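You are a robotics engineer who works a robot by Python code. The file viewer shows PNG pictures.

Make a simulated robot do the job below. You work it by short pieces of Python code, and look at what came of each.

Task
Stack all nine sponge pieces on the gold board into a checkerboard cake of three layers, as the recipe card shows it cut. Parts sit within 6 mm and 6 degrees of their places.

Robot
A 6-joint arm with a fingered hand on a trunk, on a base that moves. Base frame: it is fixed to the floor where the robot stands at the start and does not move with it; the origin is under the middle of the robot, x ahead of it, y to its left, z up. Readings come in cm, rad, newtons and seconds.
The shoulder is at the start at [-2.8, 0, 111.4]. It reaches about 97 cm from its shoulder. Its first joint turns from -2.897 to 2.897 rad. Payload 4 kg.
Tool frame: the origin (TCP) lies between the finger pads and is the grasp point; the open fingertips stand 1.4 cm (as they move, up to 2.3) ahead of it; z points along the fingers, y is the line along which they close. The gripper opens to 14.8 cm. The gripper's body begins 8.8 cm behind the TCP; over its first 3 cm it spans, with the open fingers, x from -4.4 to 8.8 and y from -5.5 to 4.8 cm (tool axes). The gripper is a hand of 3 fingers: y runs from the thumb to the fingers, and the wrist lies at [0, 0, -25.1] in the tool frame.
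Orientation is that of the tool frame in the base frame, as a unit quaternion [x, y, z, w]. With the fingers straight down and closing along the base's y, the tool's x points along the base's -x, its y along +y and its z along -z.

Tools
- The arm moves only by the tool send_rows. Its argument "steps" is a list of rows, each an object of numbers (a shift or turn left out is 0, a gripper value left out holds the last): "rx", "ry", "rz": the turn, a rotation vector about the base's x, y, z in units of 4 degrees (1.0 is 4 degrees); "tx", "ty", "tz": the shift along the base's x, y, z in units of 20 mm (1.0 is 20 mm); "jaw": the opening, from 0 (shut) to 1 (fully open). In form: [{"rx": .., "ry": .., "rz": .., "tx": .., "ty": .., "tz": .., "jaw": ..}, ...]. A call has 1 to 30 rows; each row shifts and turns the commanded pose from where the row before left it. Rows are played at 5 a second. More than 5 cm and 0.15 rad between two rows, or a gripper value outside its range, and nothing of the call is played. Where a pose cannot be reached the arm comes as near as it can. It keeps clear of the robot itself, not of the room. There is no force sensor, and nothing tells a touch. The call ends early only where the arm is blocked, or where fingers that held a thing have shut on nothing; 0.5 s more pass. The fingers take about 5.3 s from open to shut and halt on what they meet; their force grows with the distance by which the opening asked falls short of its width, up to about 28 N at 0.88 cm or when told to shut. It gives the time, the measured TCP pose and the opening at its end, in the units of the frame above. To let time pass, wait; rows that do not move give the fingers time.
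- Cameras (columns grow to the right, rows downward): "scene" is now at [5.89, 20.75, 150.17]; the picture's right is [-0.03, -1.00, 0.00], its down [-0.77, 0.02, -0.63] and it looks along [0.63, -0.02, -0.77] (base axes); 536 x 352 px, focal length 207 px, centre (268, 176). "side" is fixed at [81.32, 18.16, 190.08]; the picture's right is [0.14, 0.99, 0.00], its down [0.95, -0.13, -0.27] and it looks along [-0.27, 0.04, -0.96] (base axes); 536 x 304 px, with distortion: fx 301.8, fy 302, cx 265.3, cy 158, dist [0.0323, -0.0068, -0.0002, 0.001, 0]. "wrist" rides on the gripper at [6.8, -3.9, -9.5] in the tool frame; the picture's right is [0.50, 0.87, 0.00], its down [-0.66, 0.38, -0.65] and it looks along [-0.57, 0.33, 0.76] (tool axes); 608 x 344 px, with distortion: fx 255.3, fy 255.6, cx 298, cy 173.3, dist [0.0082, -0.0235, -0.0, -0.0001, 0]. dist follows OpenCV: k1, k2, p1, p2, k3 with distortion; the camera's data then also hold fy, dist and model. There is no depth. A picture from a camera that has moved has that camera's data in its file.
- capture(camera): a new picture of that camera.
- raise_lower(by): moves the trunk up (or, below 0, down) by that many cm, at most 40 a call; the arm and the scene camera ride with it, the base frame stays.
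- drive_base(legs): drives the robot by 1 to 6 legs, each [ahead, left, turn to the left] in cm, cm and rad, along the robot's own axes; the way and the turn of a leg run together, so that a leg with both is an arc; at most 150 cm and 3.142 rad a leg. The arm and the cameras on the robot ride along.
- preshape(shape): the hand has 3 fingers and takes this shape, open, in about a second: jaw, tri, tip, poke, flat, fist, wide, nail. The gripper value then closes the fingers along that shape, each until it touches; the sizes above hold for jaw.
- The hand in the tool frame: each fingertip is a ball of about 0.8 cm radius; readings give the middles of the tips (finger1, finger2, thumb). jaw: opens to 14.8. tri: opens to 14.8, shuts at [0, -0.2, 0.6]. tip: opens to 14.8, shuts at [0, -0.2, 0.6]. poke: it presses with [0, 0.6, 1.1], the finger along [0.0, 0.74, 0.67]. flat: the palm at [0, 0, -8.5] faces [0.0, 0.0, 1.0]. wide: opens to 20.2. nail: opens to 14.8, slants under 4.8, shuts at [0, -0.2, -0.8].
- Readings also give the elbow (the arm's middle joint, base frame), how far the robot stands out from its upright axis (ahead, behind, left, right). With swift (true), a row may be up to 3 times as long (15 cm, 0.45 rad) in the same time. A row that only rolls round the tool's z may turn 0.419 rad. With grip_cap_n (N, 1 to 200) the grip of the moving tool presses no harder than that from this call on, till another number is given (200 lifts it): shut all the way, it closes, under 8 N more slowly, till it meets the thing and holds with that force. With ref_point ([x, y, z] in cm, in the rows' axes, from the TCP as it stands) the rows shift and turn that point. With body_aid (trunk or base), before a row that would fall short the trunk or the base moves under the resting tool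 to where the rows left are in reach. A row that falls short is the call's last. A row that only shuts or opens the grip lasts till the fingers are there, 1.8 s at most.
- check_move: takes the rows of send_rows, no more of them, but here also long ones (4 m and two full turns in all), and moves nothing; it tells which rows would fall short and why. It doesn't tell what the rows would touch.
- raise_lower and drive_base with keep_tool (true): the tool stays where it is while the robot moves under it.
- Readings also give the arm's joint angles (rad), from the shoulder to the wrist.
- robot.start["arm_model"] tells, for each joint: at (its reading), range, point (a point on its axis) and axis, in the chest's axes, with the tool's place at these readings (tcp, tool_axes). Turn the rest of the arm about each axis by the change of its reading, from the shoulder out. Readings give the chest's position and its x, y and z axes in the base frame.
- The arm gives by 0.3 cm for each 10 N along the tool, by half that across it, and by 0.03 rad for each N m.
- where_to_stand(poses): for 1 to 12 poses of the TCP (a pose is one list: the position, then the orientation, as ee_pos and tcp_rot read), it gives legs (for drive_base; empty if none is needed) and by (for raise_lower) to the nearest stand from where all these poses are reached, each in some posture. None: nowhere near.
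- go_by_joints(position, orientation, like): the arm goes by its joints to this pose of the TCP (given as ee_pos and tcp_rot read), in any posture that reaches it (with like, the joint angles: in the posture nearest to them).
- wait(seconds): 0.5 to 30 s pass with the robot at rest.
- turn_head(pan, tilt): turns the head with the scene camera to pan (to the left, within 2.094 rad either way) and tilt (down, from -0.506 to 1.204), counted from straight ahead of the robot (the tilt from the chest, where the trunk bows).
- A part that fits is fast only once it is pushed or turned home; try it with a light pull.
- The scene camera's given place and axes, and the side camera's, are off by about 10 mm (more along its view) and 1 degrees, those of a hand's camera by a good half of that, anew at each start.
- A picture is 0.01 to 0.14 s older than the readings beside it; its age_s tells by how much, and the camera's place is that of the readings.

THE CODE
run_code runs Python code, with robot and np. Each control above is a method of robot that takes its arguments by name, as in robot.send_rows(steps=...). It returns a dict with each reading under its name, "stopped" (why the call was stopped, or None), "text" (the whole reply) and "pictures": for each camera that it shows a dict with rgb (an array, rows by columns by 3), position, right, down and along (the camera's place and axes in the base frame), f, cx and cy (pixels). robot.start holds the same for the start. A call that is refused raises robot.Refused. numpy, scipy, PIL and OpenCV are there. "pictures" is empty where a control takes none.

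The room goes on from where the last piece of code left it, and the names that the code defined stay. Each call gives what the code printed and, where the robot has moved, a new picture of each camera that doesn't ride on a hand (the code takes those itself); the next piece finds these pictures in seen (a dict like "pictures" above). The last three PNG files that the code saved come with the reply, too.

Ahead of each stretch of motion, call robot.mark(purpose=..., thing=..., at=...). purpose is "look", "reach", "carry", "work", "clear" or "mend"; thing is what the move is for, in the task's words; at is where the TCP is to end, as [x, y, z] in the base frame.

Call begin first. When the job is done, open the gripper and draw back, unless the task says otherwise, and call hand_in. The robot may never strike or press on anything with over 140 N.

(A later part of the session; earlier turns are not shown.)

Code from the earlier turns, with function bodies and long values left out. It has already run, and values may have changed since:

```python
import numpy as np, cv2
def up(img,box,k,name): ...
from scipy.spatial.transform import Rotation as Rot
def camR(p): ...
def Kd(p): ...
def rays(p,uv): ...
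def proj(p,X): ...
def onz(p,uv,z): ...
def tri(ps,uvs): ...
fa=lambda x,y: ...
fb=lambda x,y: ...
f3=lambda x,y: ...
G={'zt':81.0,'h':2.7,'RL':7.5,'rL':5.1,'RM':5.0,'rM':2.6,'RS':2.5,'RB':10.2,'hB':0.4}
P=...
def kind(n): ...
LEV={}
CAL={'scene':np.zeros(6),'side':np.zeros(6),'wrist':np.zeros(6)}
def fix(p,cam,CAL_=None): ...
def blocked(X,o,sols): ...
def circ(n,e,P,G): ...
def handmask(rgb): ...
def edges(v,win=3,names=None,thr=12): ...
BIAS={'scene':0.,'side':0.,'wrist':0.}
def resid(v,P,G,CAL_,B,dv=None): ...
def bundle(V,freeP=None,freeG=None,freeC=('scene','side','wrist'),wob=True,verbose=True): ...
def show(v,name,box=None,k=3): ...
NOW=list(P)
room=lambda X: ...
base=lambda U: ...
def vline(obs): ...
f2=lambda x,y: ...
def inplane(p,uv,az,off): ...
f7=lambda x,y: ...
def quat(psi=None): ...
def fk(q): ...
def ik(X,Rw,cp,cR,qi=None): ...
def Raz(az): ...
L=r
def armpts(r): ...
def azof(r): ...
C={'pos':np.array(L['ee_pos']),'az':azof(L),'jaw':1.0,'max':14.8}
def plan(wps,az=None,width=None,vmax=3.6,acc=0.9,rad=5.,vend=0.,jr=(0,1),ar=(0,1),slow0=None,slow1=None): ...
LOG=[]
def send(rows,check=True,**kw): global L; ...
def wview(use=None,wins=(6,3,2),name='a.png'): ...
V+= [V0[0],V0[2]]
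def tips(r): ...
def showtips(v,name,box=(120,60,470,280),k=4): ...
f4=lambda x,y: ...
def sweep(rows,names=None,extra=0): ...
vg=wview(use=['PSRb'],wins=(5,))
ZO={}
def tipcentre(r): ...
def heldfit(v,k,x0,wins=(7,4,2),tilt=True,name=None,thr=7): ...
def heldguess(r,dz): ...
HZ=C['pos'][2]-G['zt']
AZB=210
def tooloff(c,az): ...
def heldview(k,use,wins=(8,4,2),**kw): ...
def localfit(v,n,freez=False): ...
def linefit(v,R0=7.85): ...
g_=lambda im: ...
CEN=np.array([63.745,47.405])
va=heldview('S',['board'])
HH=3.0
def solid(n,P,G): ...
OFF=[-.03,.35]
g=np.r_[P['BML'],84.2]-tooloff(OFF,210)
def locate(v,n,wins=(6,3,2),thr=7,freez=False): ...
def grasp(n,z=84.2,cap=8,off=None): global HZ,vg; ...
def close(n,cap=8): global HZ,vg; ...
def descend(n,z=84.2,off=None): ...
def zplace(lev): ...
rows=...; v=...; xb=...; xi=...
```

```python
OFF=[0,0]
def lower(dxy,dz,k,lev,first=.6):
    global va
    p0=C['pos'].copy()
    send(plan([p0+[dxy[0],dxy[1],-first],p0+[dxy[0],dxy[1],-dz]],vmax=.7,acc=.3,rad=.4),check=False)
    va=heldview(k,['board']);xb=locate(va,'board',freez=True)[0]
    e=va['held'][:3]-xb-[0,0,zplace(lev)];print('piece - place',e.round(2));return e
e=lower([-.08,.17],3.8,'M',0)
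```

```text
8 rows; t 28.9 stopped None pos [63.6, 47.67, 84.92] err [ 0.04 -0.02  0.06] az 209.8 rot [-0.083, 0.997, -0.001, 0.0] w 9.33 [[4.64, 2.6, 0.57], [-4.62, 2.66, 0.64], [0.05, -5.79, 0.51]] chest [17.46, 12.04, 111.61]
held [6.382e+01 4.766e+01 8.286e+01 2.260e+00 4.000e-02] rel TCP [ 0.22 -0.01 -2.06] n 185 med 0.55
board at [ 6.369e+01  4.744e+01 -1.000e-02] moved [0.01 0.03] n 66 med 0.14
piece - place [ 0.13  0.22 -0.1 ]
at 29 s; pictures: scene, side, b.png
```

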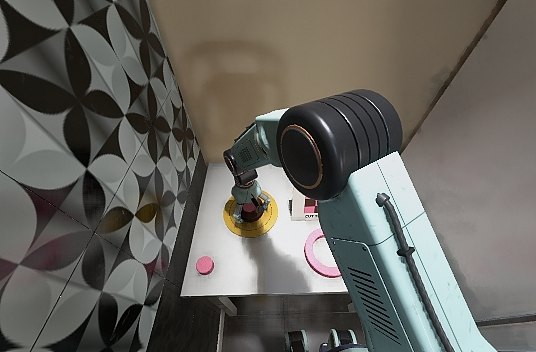

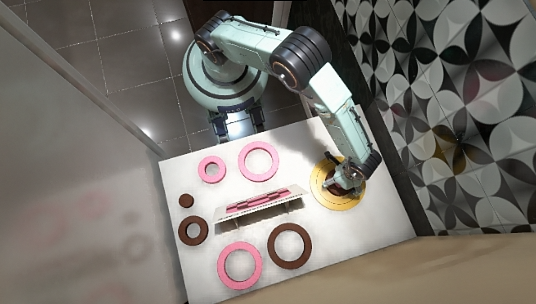

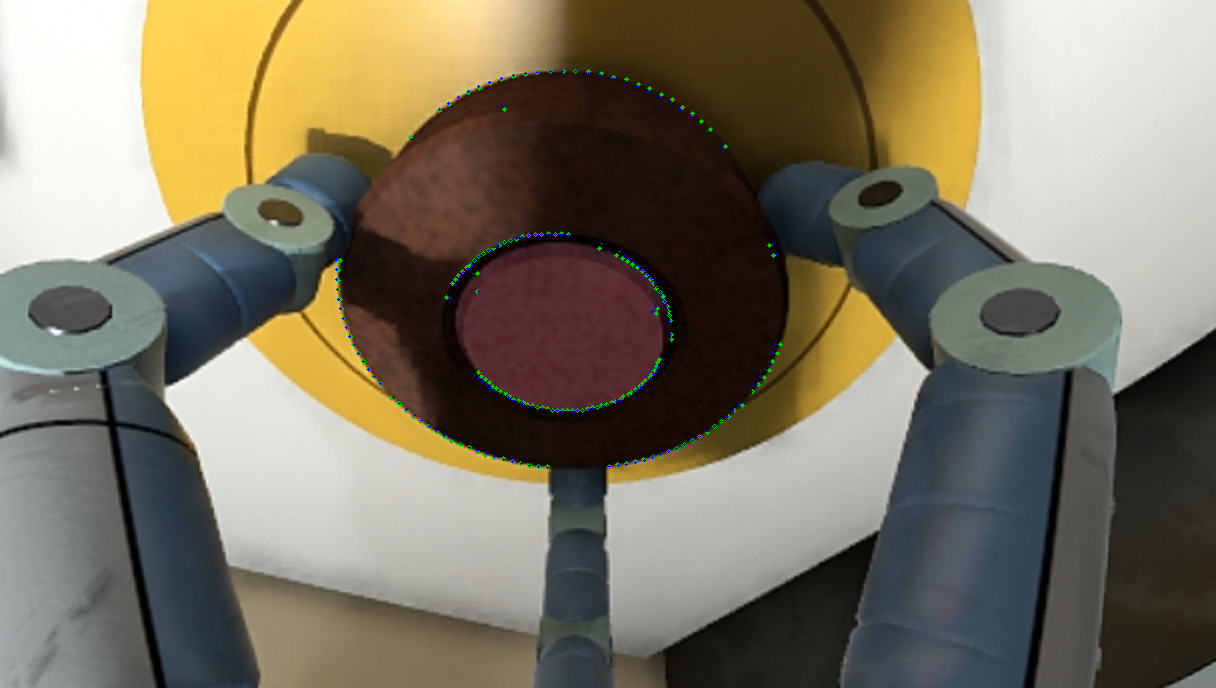

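```python
_edges=edges;OUTER=[False]
def edges(v,win=3,names=None,thr=12):
    _edges(v,win,names,thr)
    if OUTER[0]:
        for k in [k for k in v['E'] if k[1][0]=='i']: del v['E'][k],v['N'][k]
def seated(k,lev,name='b.png'):
    OUTER[0]=True
    u=wview(use=['board'],wins=(3,));x=heldfit(u,k,np.r_[P['board'],zplace(lev)],name=name)
    n='H'+k+'x'+str(len(LOG));P[n]=x[:2].copy();ZO[n]=x[2];u['names'].append(n)
    xb=locate(u,'board',freez=True)[0];OUTER[0]=False
    e=x[:3]-xb-[0,0,zplace(lev)];print('piece - place',e.round(2));return e
def release(k,lev,thing,w):
    robot.mark(purpose="clear",thing=thing,at=C['pos'].tolist())
    send([{'jaw':w/C['max']}],check=False)
    e=seated(k,lev);n=str(lev)+k;P[n]=P['board']+e[:2];LEV[n]=lev;NOW.append(n);return e
seated('M',0)
e=release('M',0,"brown middle sponge ring, bottom layer",11.8)
g=np.r_[P['PL1'],84.2]
rows=plan([C['pos']+[0,0,6],base([57,31,91]),g+[0,0,6.8],g+[0,0,4]],width=14.8,rad=6,jr=(.2,.9))
sw=sweep(rows);print(sw)
if min(sw.values())>.3 and sw.get('card',9)>2:
    robot.mark(purpose="reach",thing="pink outer sponge ring, bottom layer",at=g.tolist())
    send(rows)
    L=robot.preshape(shape='wide');print(L['text']);C['jaw']=1.;C['max']=20.2
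    v=wview(use=['PL1','PM']);locate(v,'PL1',freez=True);show(v,'a.png',k=2)
```

```text
held [ 6.374e+01  4.769e+01  8.295e+01  7.000e-02 -3.300e-01] rel TCP [ 0.14  0.02 -1.97] n 112 med 0.21
board at [ 6.369e+01  4.744e+01 -1.000e-02] moved [0.01 0.03] n 66 med 0.14
piece - place [ 0.04  0.25 -0.01]
1 rows; t 30.2 stopped None pos [63.55, 47.7, 84.9] err [-0.01  0.01  0.04] az 209.8 rot [-0.083, 0.997, -0.001, 0.0] w 11.68 [[5.83, 3.34, 0.63], [-5.83, 3.32, 0.61], [0.01, -6.72, 0.71]] chest [17.47, 12.03, 111.61]
held [63.64 47.65 83.05  0.1  -0.43] rel TCP [ 0.09 -0.05 -1.85] n 122 med 0.2
board at [63.62 47.41  0.09] moved [-0.07  0.01] n 65 med 0.19
piece - place [ 0.02  0.24 -0.02]
{'PL1': 2.17, 'board': 0.82, '0M': 0.74}
check: every row is in reach | fingertips at the last pose, as now bent (base frame): [[46.2, 22.3, 87.6], [57.6, 24.3, 87.6], [53.6, 13.5, 87.6]]
15 rows; t 33.7 stopped None pos [52.42, 20.13, 88.17] err [-0.09  0.13 -0.03] az 209.8 rot [-0.083, 0.997, -0.001, -0.001] w 14.68 [[7.11, 4.14, 0.43], [-7.12, 4.13, 0.6], [0.05, -8.17, 0.62]] chest [17.46, 12.03, 111.61]
t: 34.6
ee_pos: [52.43, 20.15, 88.18]
tcp_rot: [-0.083, 0.997, -0.001, 0.0]
grip_width: 20.2
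shape: wide
fingertips: [[9.51, 5.48, -1.25], [-9.49, 5.53, -1.11], [-0.02, -10.93, -1.33]]
joint angles: [-0.066, 0.248, 0.0, 2.41, -0.031, 0.34, -1.473]
elbow: [37.95, 16.1, 144.56]
trunk travel left (down, up): [-26.4, 5.3]
robot x, y, heading: [23.16, 13.37, 0.168]
stands out: [40.9, 28.5, 33.7, 26.0]
chest position: [17.47, 12.03, 111.61]
chest axes: [[0.9757, 0.1659, -0.1429], [-0.1677, 0.9858, 0.0], [0.1408, 0.024, 0.9897]]
head pan, tilt: [-0.03, 0.883]
PL1 at [52.34 19.99  0.15] moved [-0.16 -0.02] n 280 med 0.4
at 35 s; pictures: scene, side, b.png, a.png
```

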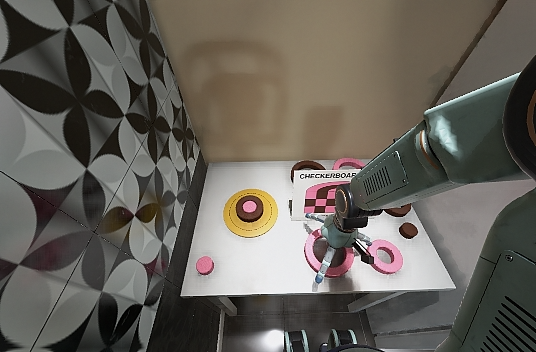

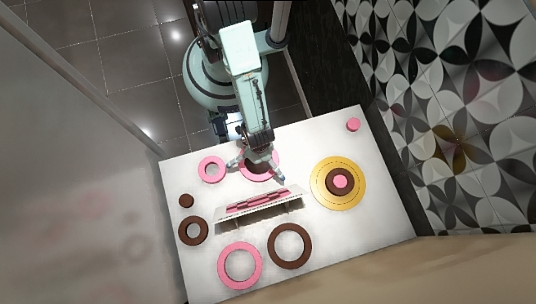

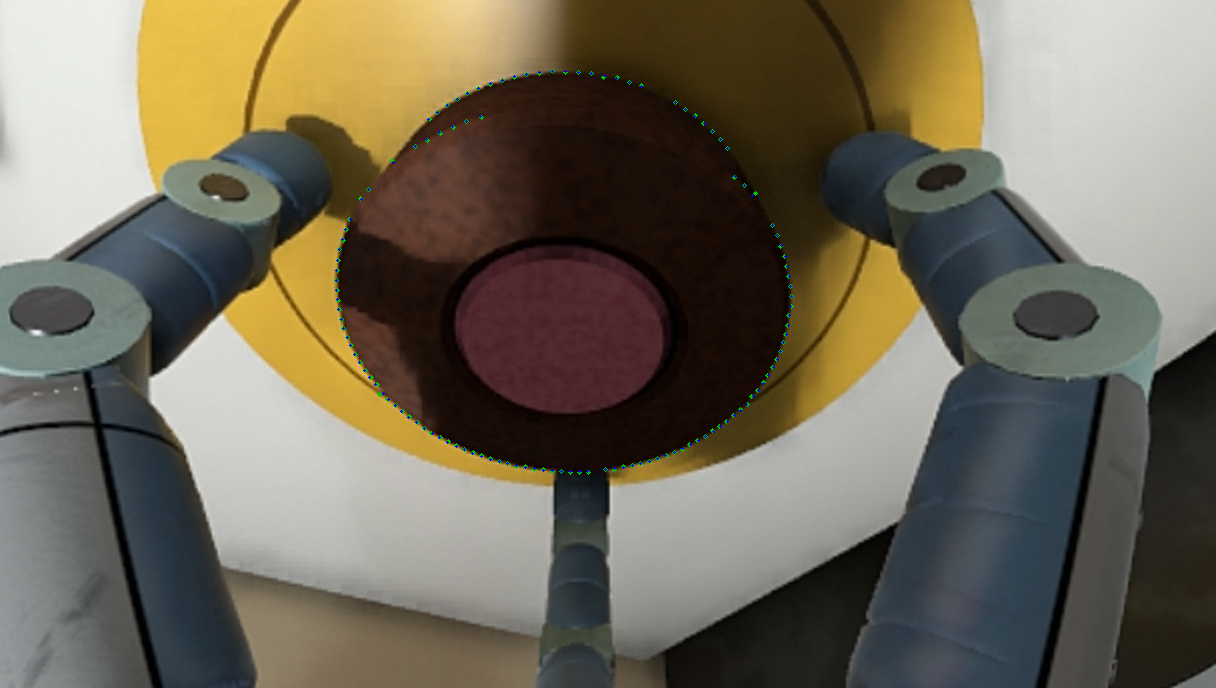

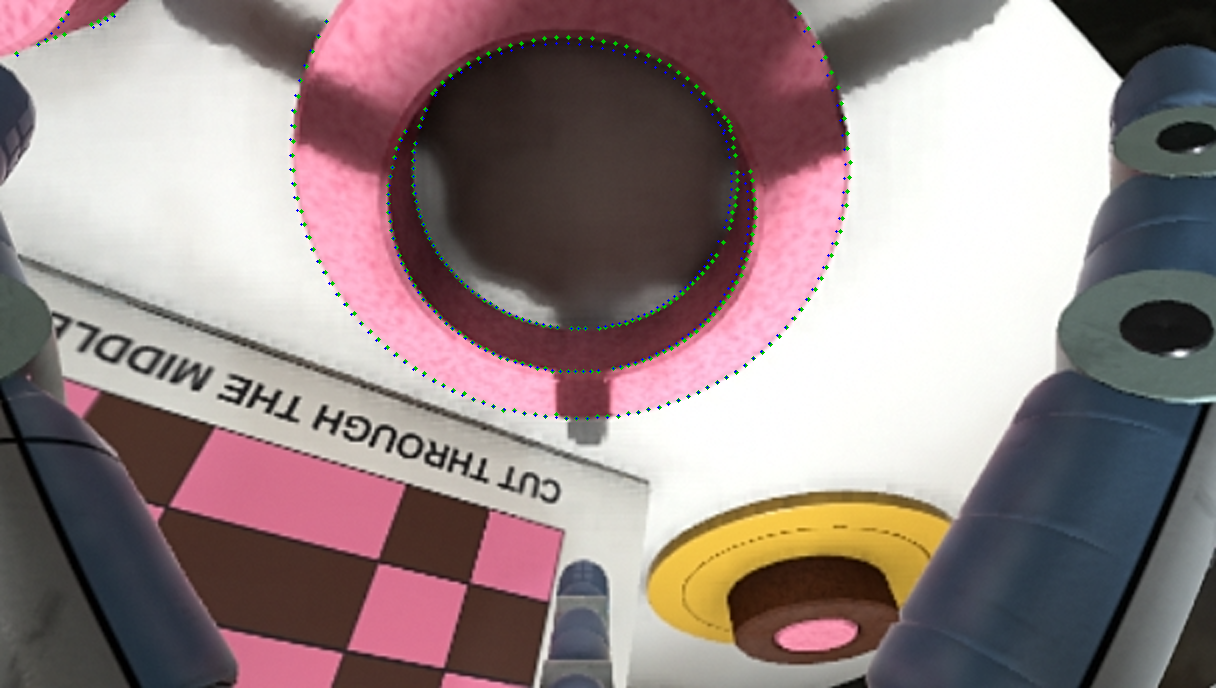

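```python
def descend(n,z=84.2,width=None):
    g=np.r_[P[n],z]
    C['pos']=C['pos']+.7*(np.array(L['ee_pos'])-C['pos'])
    rows=plan([g+[0,0,2],g],vmax=1.6,acc=.6 if width is None else .4,width=width,jr=(0,.7));print(sweep(rows));send(rows,check=False)
    v=wview(use=[n],wins=(3,));x,cnt,med=locate(v,n,freez=True);show(v,'a.png',k=2)
    if L['stopped'] or cnt<50 or med>.7 or np.linalg.norm(x[:2]-P[n])>.4: print('NOT CLOSING');return False
    return True
P['PL1']=np.array([52.45,20.0])
print(descend('PL1',84.1,17.4))
up(robot.capture(camera='scene')['pictures']['scene']['rgb'],(280,190,420,300),8,'b.png')
```

```text
{'card': 2.7, 'PL1': 0.57, 'PM': 1.59}
7 rows; t 36.5 stopped None pos [52.6, 20.01, 84.23] err [0.15 0.01 0.13] az 209.8 rot [-0.083, 0.997, -0.001, 0.0] w 17.4 [[7.8, 4.52, 0.0], [-7.73, 4.49, 0.04], [0.0, -9.15, -0.04]] chest [17.47, 12.03, 111.61]
PL1 at [52.35 19.98  0.12] moved [-0.1  -0.02] n 251 med 0.31
True
at 36 s; pictures: scene, side, a.png, b.png
```

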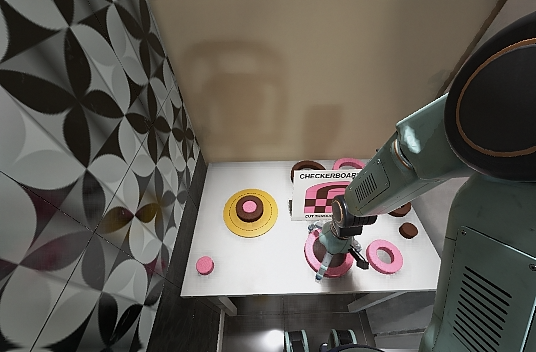

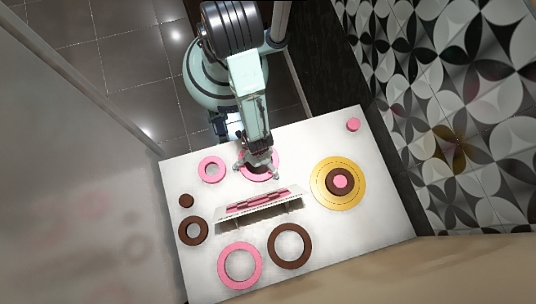

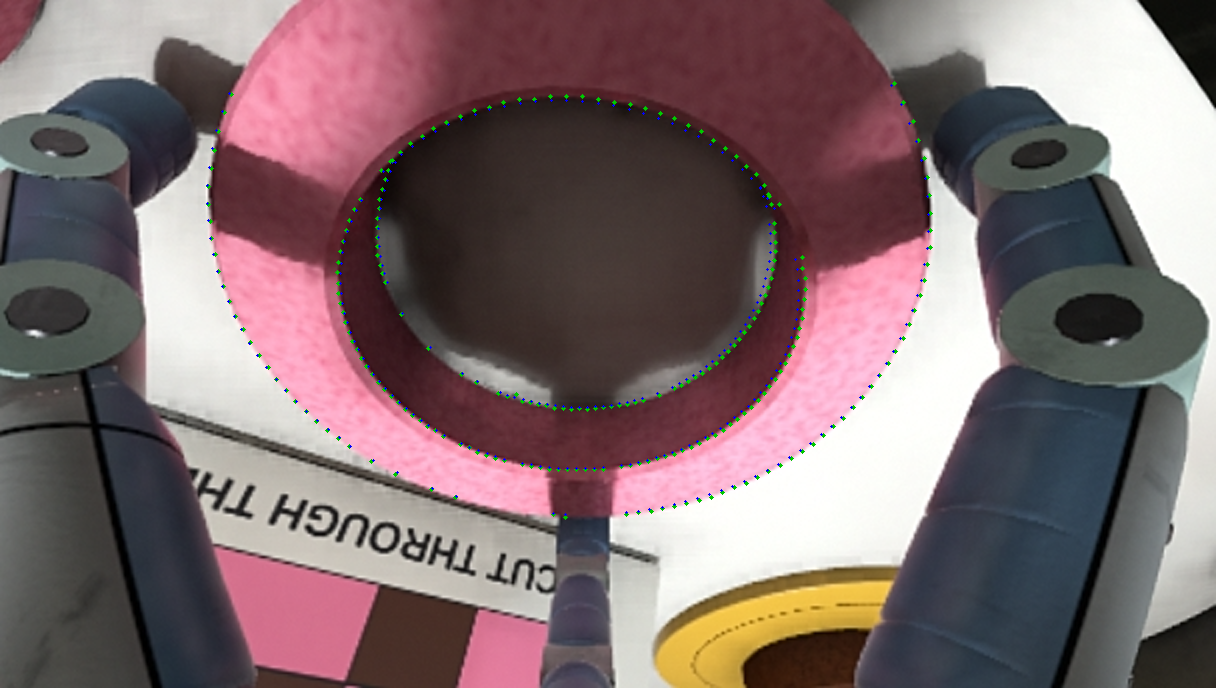

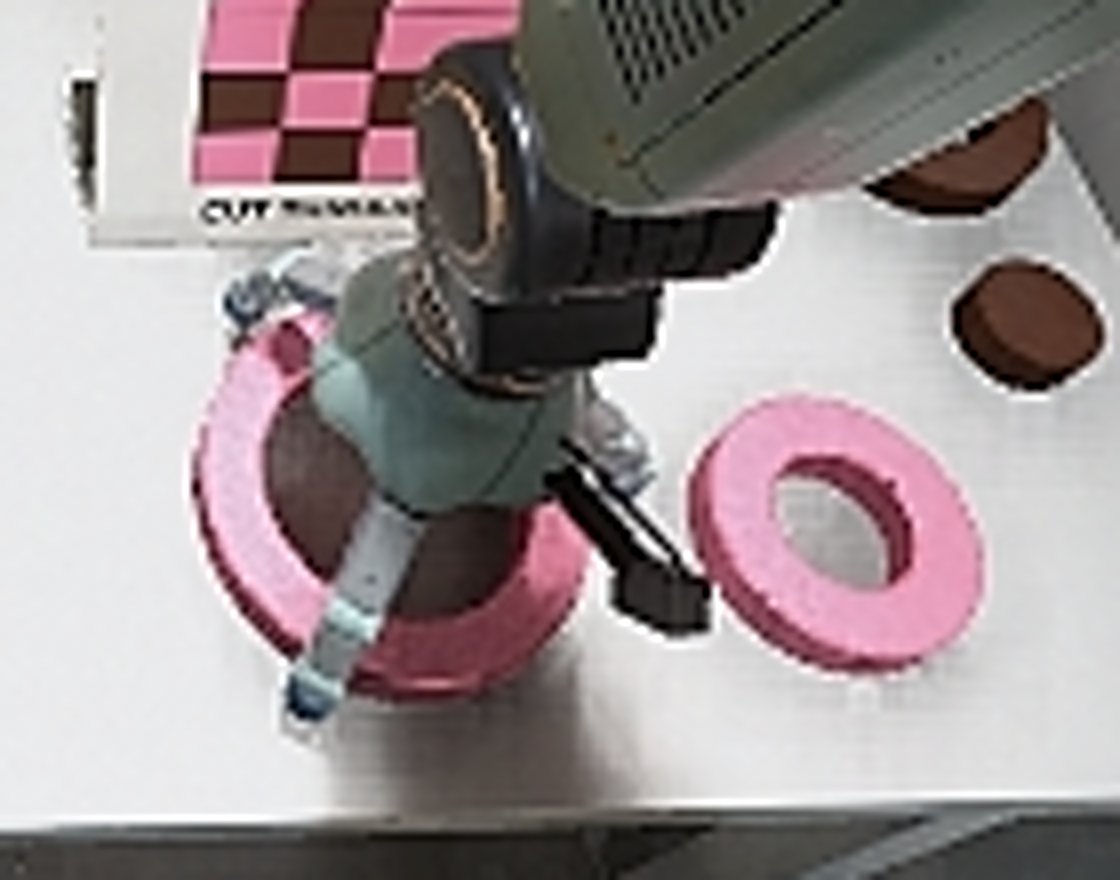

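```python
def close(n,cap=8,pre=None):
    global HZ,vg
    rows=[{'jaw':0.0}]
    if pre is not None: rows=[{'tx':pre[0]/2,'ty':pre[1]/2,'tz':pre[2]/2}]+rows
    send(rows,check=False,grip_cap_n=cap);c,rr=tipcentre(L);print(c,rr)
    HZ=L['ee_pos'][2]-G['zt']
    vg=wview(use=[n],wins=(3,));vg['held']=heldfit(vg,kind(n),heldguess(L,HZ),name='c.png');NOW.remove(n)
    return abs(rr-.6-G['R'+kind(n)])<.4
print(close('PL1',pre=[-.15,0,-.4]))
```

```text
2 rows; t 38.4 stopped None pos [52.38, 19.92, 83.85] err [ 0.08 -0.08  0.15] az 209.8 rot [-0.083, 0.997, -0.001, -0.001] w 14.32 [[6.99, 3.83, 0.56], [-6.93, 3.92, 0.71], [0.0, -8.32, 0.52]] chest [17.47, 12.03, 111.61]
[ 0.00341856 -0.23626302] 8.083737700559565
held [52.4  19.84 82.3  -0.15 -0.37] rel TCP [ 0.02 -0.08 -1.55] n 258 med 0.31
True
at 38 s; pictures: scene, side, c.png
```

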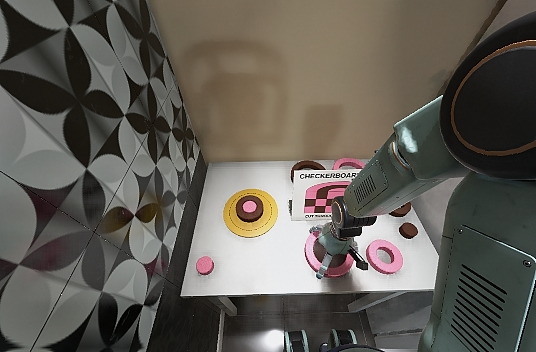

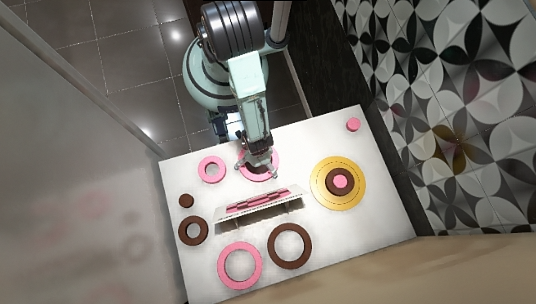

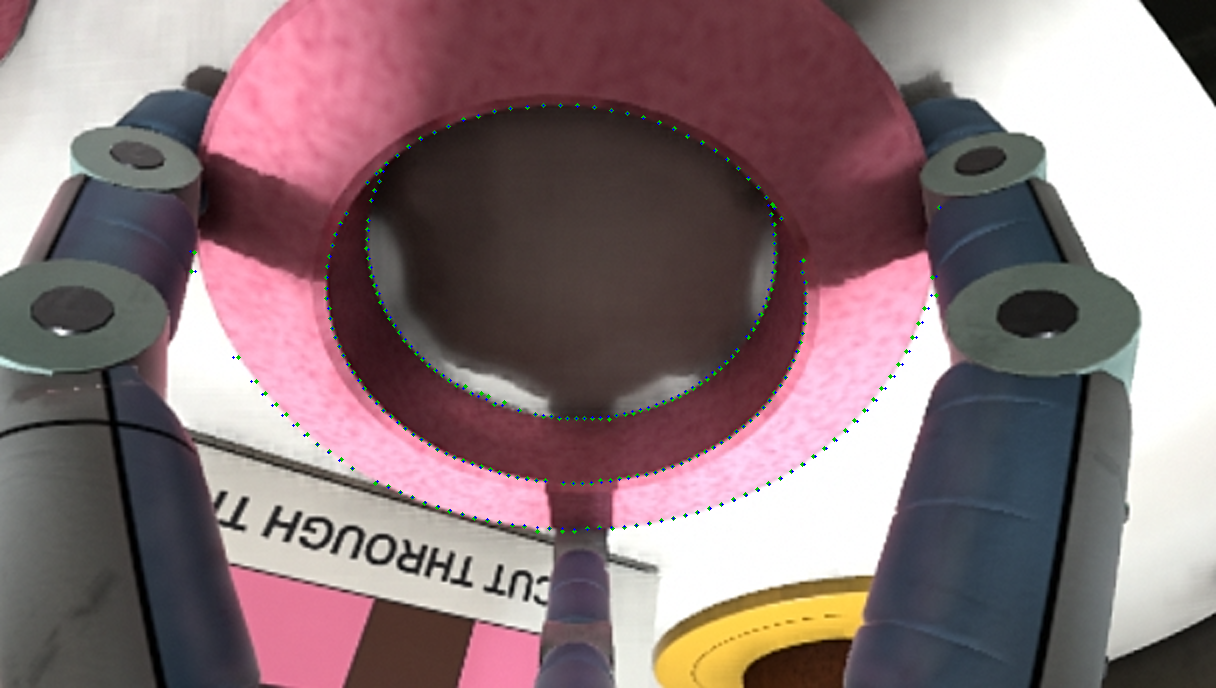

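```python
def heldoff(az): 
    return Rot.from_euler('z',np.radians(az-C['az'])).apply(np.r_[(.5*(vg['held'][:3]+heldguess(L,HZ)+[.08,.15,0])-L['ee_pos'])[:2],0])
def sweep_held(rows,k):
    j=C['jaw'];C['jaw']=2*G['R'+k]/C['max'];r=sweep(rows);C['jaw']=j;return r
def hover(k,lev,inner):
    global v,xb,xi
    v=heldview(k,['board']);xb=locate(v,'board',freez=True)[0]
    OUTER[0]=True;xi=locate(v,inner)[0];OUTER[0]=False
    show(v,'a.png',k=2);print('inner-held',(xi[:2]-v['held'][:2]).round(2),'board-held',(xb[:2]-v['held'][:2]).round(2),'dz',round(v['held'][2]-zplace(lev)-xb[2],2))
C['pos']=C['pos']+.7*(np.array(L['ee_pos'])-C['pos'])
dst=np.r_[P['board']+[0,.12],zplace(0)+HZ]-heldoff(AZB)
rows=plan([C['pos']+[0,0,7],base([57.5,32,91]),dst+[0,0,6.8],dst+[0,0,3.8]],az=AZB,rad=6,vmax=3.2,acc=.8)
sw=sweep_held(rows,'L');print(sw)
if sw.get('card',9)>2:
    robot.mark(purpose="carry",thing="pink outer sponge ring, bottom layer",at=dst.tolist())
    send(rows);hover('L',0,'0M');locate(v,'0S')
```

```text
{'PM': 2.89}
check: every row is in reach | fingertips at the last pose, as now bent (base frame): [[56.1, 50.3, 87.7], [69.7, 52.6, 87.7], [65.0, 39.4, 87.8]]
17 rows; t 42.2 stopped None pos [63.69, 47.67, 88.29] err [ 0.07  0.06 -0.16] az 209.8 rot [-0.083, 0.997, -0.001, -0.001] w 14.48 [[6.99, 3.81, 0.65], [-6.92, 3.84, 0.57], [0.0, -8.43, 0.37]] chest [17.48, 12.05, 111.61]
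held [ 6.369e+01  4.748e+01  8.680e+01 -6.000e-02 -3.700e-01] rel TCP [ 0.   -0.19 -1.49] n 245 med 0.27
board at [63.63 47.36  0.09] moved [-0.05 -0.04] n 5 med 0.11
0M at [63.68 47.63  0.  ] moved [-0.03 -0.02] n 82 med 0.42
inner-held [-0.01  0.15] board-held [-0.06 -0.12] dz 3.74
0S at [63.69 47.57 -0.  ] moved [-0.18 -0.03] n 89 med 0.21
at 42 s; pictures: scene, side, b.png, a.png
```

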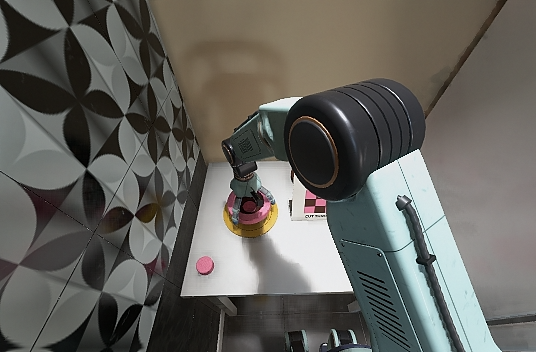

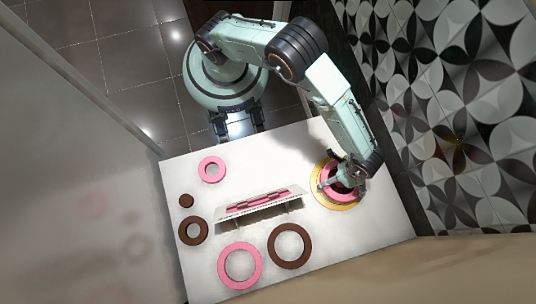

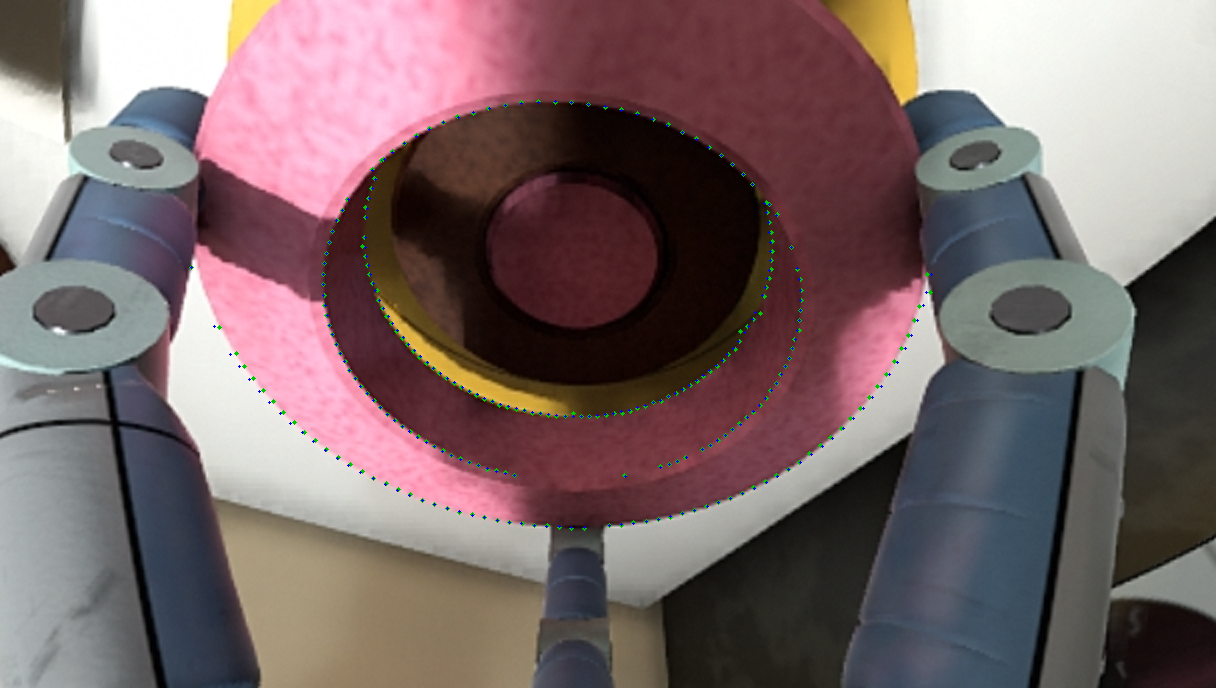

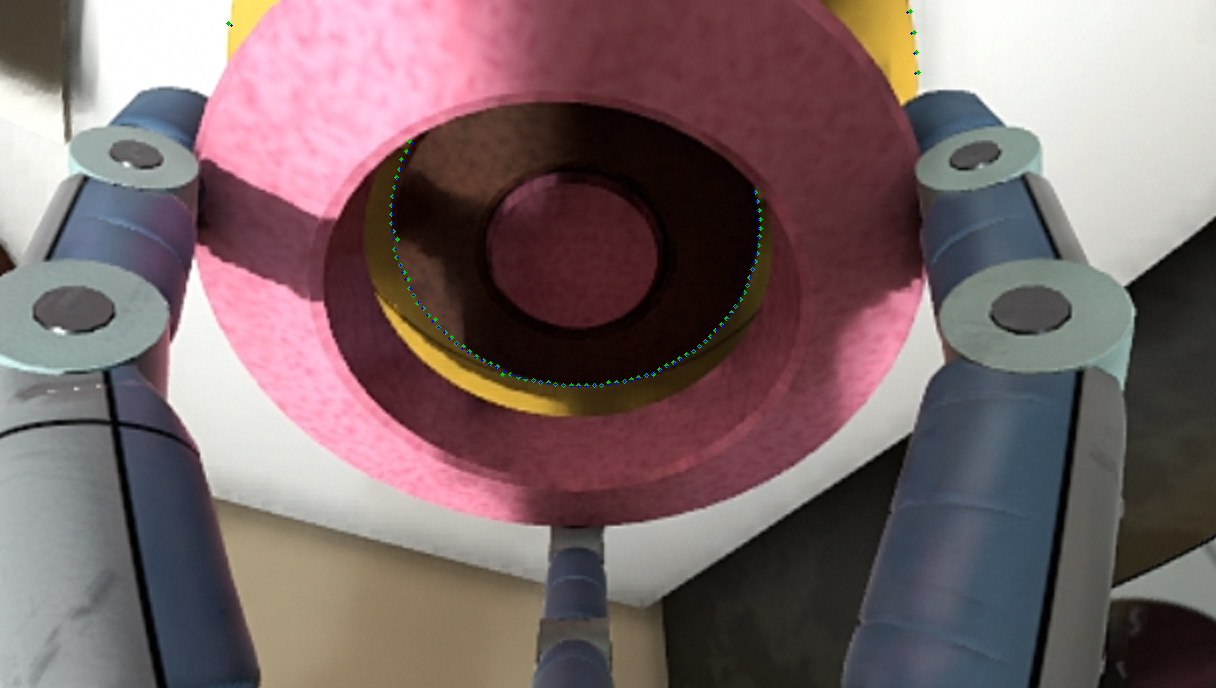

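```python
def lower(dxy,dz,k,lev,first=.6):
    p0=C['pos'].copy()
    send(plan([p0+[dxy[0],dxy[1],-first],p0+[dxy[0],dxy[1],-dz]],vmax=.7,acc=.3,rad=.4),check=False)
    return seated(k,lev)
e=lower([-.03,.02],3.75,'L',0)
```

```text
8 rows; t 44.0 stopped None pos [63.7, 47.71, 84.66] err [ 0.11  0.08 -0.04] az 209.8 rot [-0.083, 0.997, -0.001, -0.001] w 14.48 [[6.99, 3.81, 0.65], [-6.92, 3.84, 0.57], [0.0, -8.43, 0.37]] chest [17.47, 12.04, 111.61]
held [63.65 47.59 83.03  0.26 -0.65] rel TCP [-0.05 -0.12 -1.63] n 83 med 0.16
board at [6.364e+01 4.740e+01 5.000e-02] moved [-0.05  0.  ] n 13 med 0.26
piece - place [0.01 0.18 0.01]
at 44 s; pictures: scene, side, b.png
```

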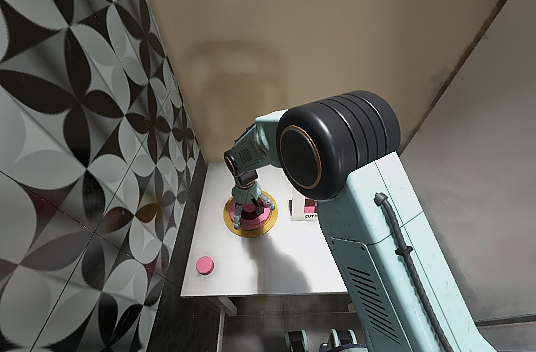

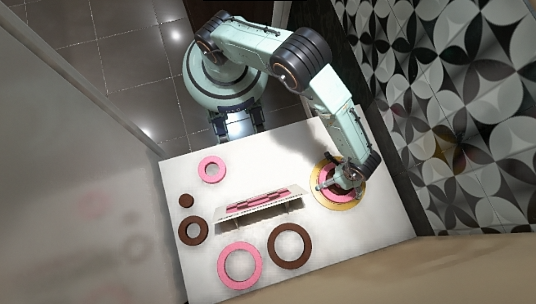

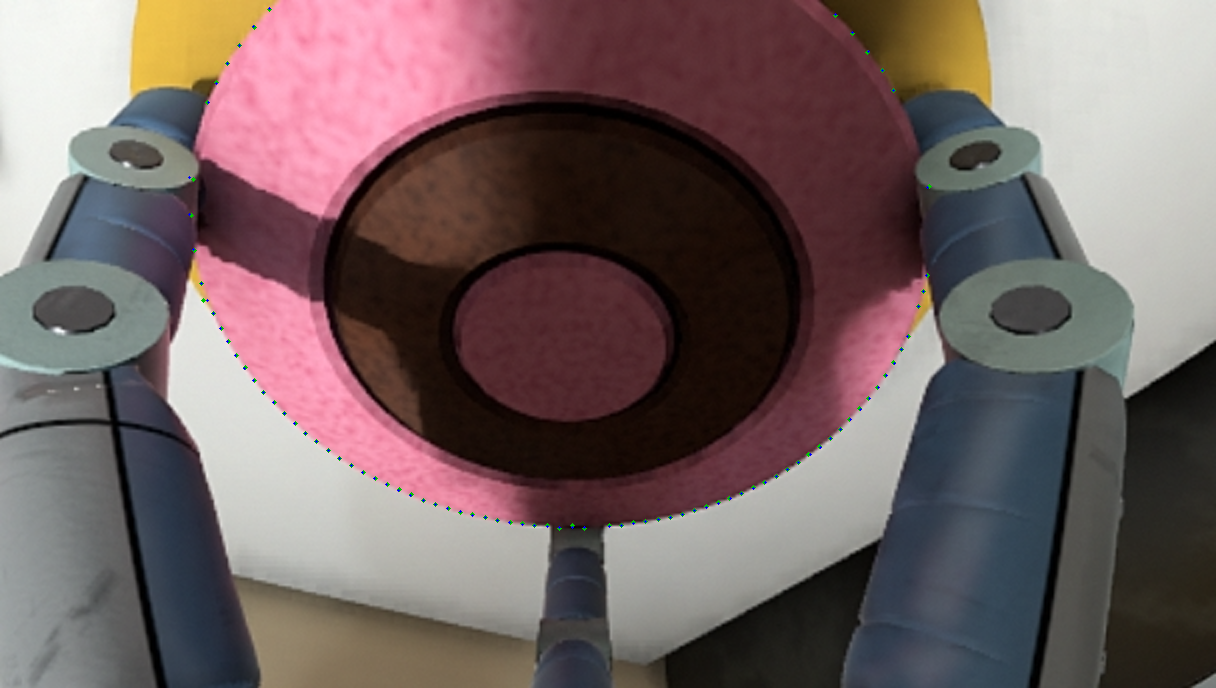

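```python
P['0S']=P['board']+[.03,.18]
e=release('L',0,"pink outer sponge ring, bottom layer",17.6)
C['pos']=C['pos']+.7*(np.array(L['ee_pos'])-C['pos'])
g=np.r_[P['BS'],84.2]
rows=plan([C['pos']+[0,0,6.5],base([57,32,91.5]),base([57,-6,91.5]),g+[0,0,7],g+[0,0,3.3]],az=220,width=7.4,rad=6,jr=(.17,.9))
sw=sweep(rows);print(sw)
if min(sw.values())>.3 and sw.get('card',9)>2:
    robot.mark(purpose="reach",thing="brown centre sponge piece, middle layer",at=g.tolist())
    send(rows)
    v=wview(use=['BS','BMR']);locate(v,'BS',freez=True);show(v,'a.png',k=2)
```

```text
1 rows; t 45.4 stopped None pos [63.71, 47.71, 84.67] err [ 0.12  0.08 -0.03] az 209.8 rot [-0.083, 0.997, -0.001, 0.0] w 17.38 [[8.3, 4.8, -0.35], [-8.33, 4.79, -0.24], [0.07, -9.54, -0.33]] chest [17.47, 12.03, 111.61]
held [63.65 47.62 83.02  0.17 -0.6 ] rel TCP [-0.06 -0.09 -1.65] n 96 med 0.18
board at [63.64 47.4   0.09] moved [-0.05 -0.01] n 28 med 0.12
piece - place [ 0.01  0.22 -0.05]
{'wallR': 1.92, 'BS': 2.17, 'BMR': 2.65, 'board': 0.64, '0M': 2.98, '0L': 0.53}
check: every row is in reach | fingertips at the last pose, as now bent (base frame): [[54.0, -5.3, 87.7], [69.7, 0.3, 87.8], [66.7, -16.0, 87.8]]
24 rows; t 50.6 stopped None pos [63.49, -7.05, 87.44] err [-0.09 -0.14 -0.06] az 219.7 rot [-0.169, 0.986, -0.002, -0.001] w 7.34 [[3.87, 2.33, 0.55], [-3.84, 2.21, 0.55], [-0.01, -4.47, 0.59]] chest [17.47, 12.03, 111.61]
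BS at [ 6.345e+01 -6.860e+00 -5.000e-02] moved [-0.13  0.05] n 115 med 0.15
at 51 s; pictures: scene, side, b.png, a.png
```

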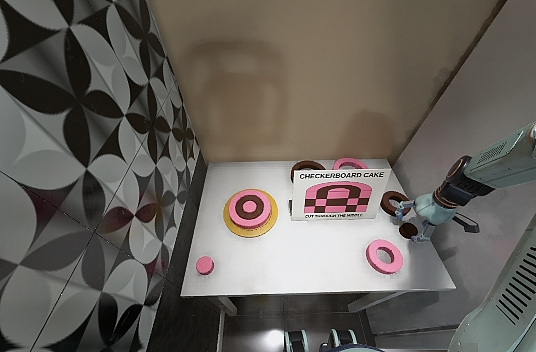

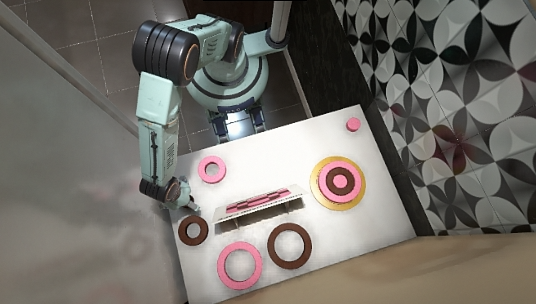

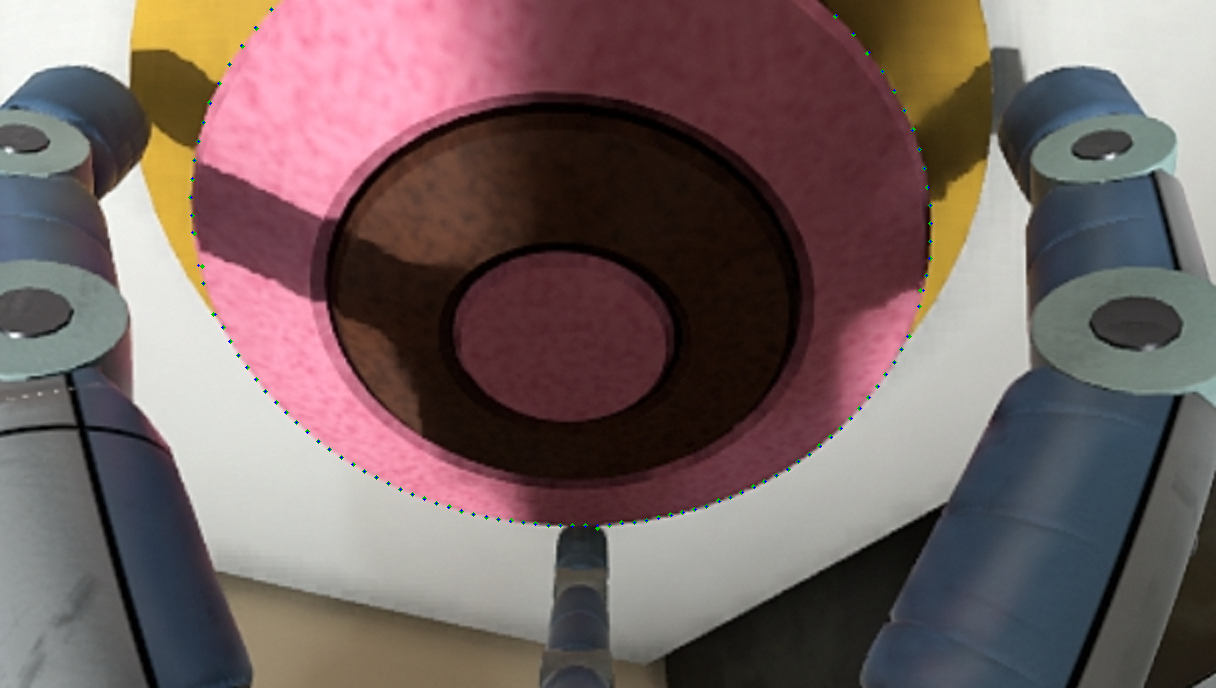

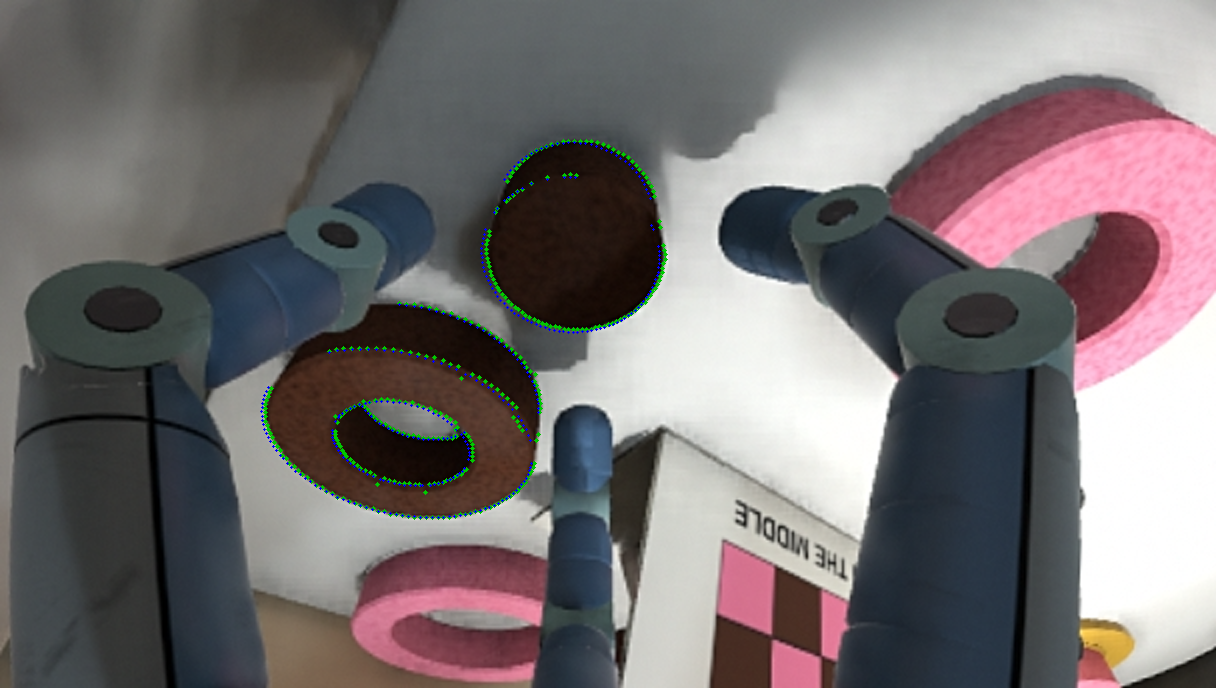

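```python
def rebase(): C['pos']=C['pos']+.7*(np.array(L['ee_pos'])-C['pos'])
def heldoff(az): 
    return Rot.from_euler('z',np.radians(az-C['az'])).apply(np.r_[(.5*(vg['held'][:3]+heldguess(L,HZ)+[0,.12,0])-L['ee_pos'])[:2],0])
AIM=np.array([0.,.08])
P['BS']=np.array([63.52,-6.9])
if descend('BS',84.2) and close('BS'):
    rebase()
    dst=np.r_[P['board']+AIM,zplace(1)+HZ]-heldoff(AZB)
    rows=plan([C['pos']+[0,0,7.5],base([57,-5,92.5]),base([57.5,28,93.5]),dst+[0,0,5.5],dst+[0,0,1.8]],az=AZB,rad=6,ar=(.1,.6))
    sw=sweep_held(rows,'S');print(sw)
    if sw.get('card',9)>2:
        robot.mark(purpose="carry",thing="brown centre sponge piece, middle layer",at=dst.tolist())
        send(rows);hover('S',1,'0L')
```

```text
{'wallR': 1.84, 'BS': 1.14, 'BMR': 1.44}
5 rows; t 52.0 stopped None pos [63.55, -6.85, 84.22] err [0.03 0.05 0.02] az 219.7 rot [-0.169, 0.986, -0.002, -0.001] w 7.35 [[3.91, 2.17, 0.63], [-3.84, 2.21, 0.55], [-0.01, -4.47, 0.59]] chest [17.47, 12.03, 111.61]
BS at [ 6.34e+01 -6.93e+00 -2.00e-02] moved [-0.12 -0.03] n 122 med 0.17
1 rows; t 53.9 stopped None pos [63.54, -6.85, 84.22] err [0.02 0.05 0.02] az 219.7 rot [-0.169, 0.986, -0.002, -0.001] w 4.41 [[2.67, 1.56, 0.48], [-2.63, 1.45, 0.62], [0.04, -2.78, 0.57]] chest [17.47, 12.03, 111.61]
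[0.04745096 0.18236266] 2.9623720352941594
held [ 6.334e+01 -6.530e+00  8.221e+01  1.600e-01 -8.000e-02] rel TCP [-0.2   0.32 -2.01] n 107 med 0.12
{'wallR': 2.2, 'BMR': 1.84, '0S': 2.96, '0M': 2.91}
check: every row is in reach | fingertips at the last pose, as now bent (base frame): [[60.8, 48.3, 89.3], [66.0, 49.1, 89.2], [64.2, 44.4, 89.2]]
23 rows; t 59.0 stopped None pos [63.8, 47.26, 89.78] err [ 0.01  0.09 -0.04] az 209.8 rot [-0.083, 0.997, -0.002, 0.0] w 4.42 [[2.67, 1.56, 0.48], [-2.56, 1.47, 0.54], [0.04, -2.78, 0.57]] chest [17.47, 12.03, 111.61]
held [63.75 47.53 87.84  0.43 -0.17] rel TCP [-0.05  0.27 -1.94] n 103 med 0.17
board at [63.7  47.36 -0.1 ] moved [ 0.01 -0.04] n 32 med 0.18
0L at [63.74 47.6  -0.  ] moved [ 0.04 -0.02] n 60 med 0.88
inner-held [-0.01  0.07] board-held [-0.05 -0.17] dz 1.96
at 59 s; pictures: scene, side, c.png, b.png, a.png
```

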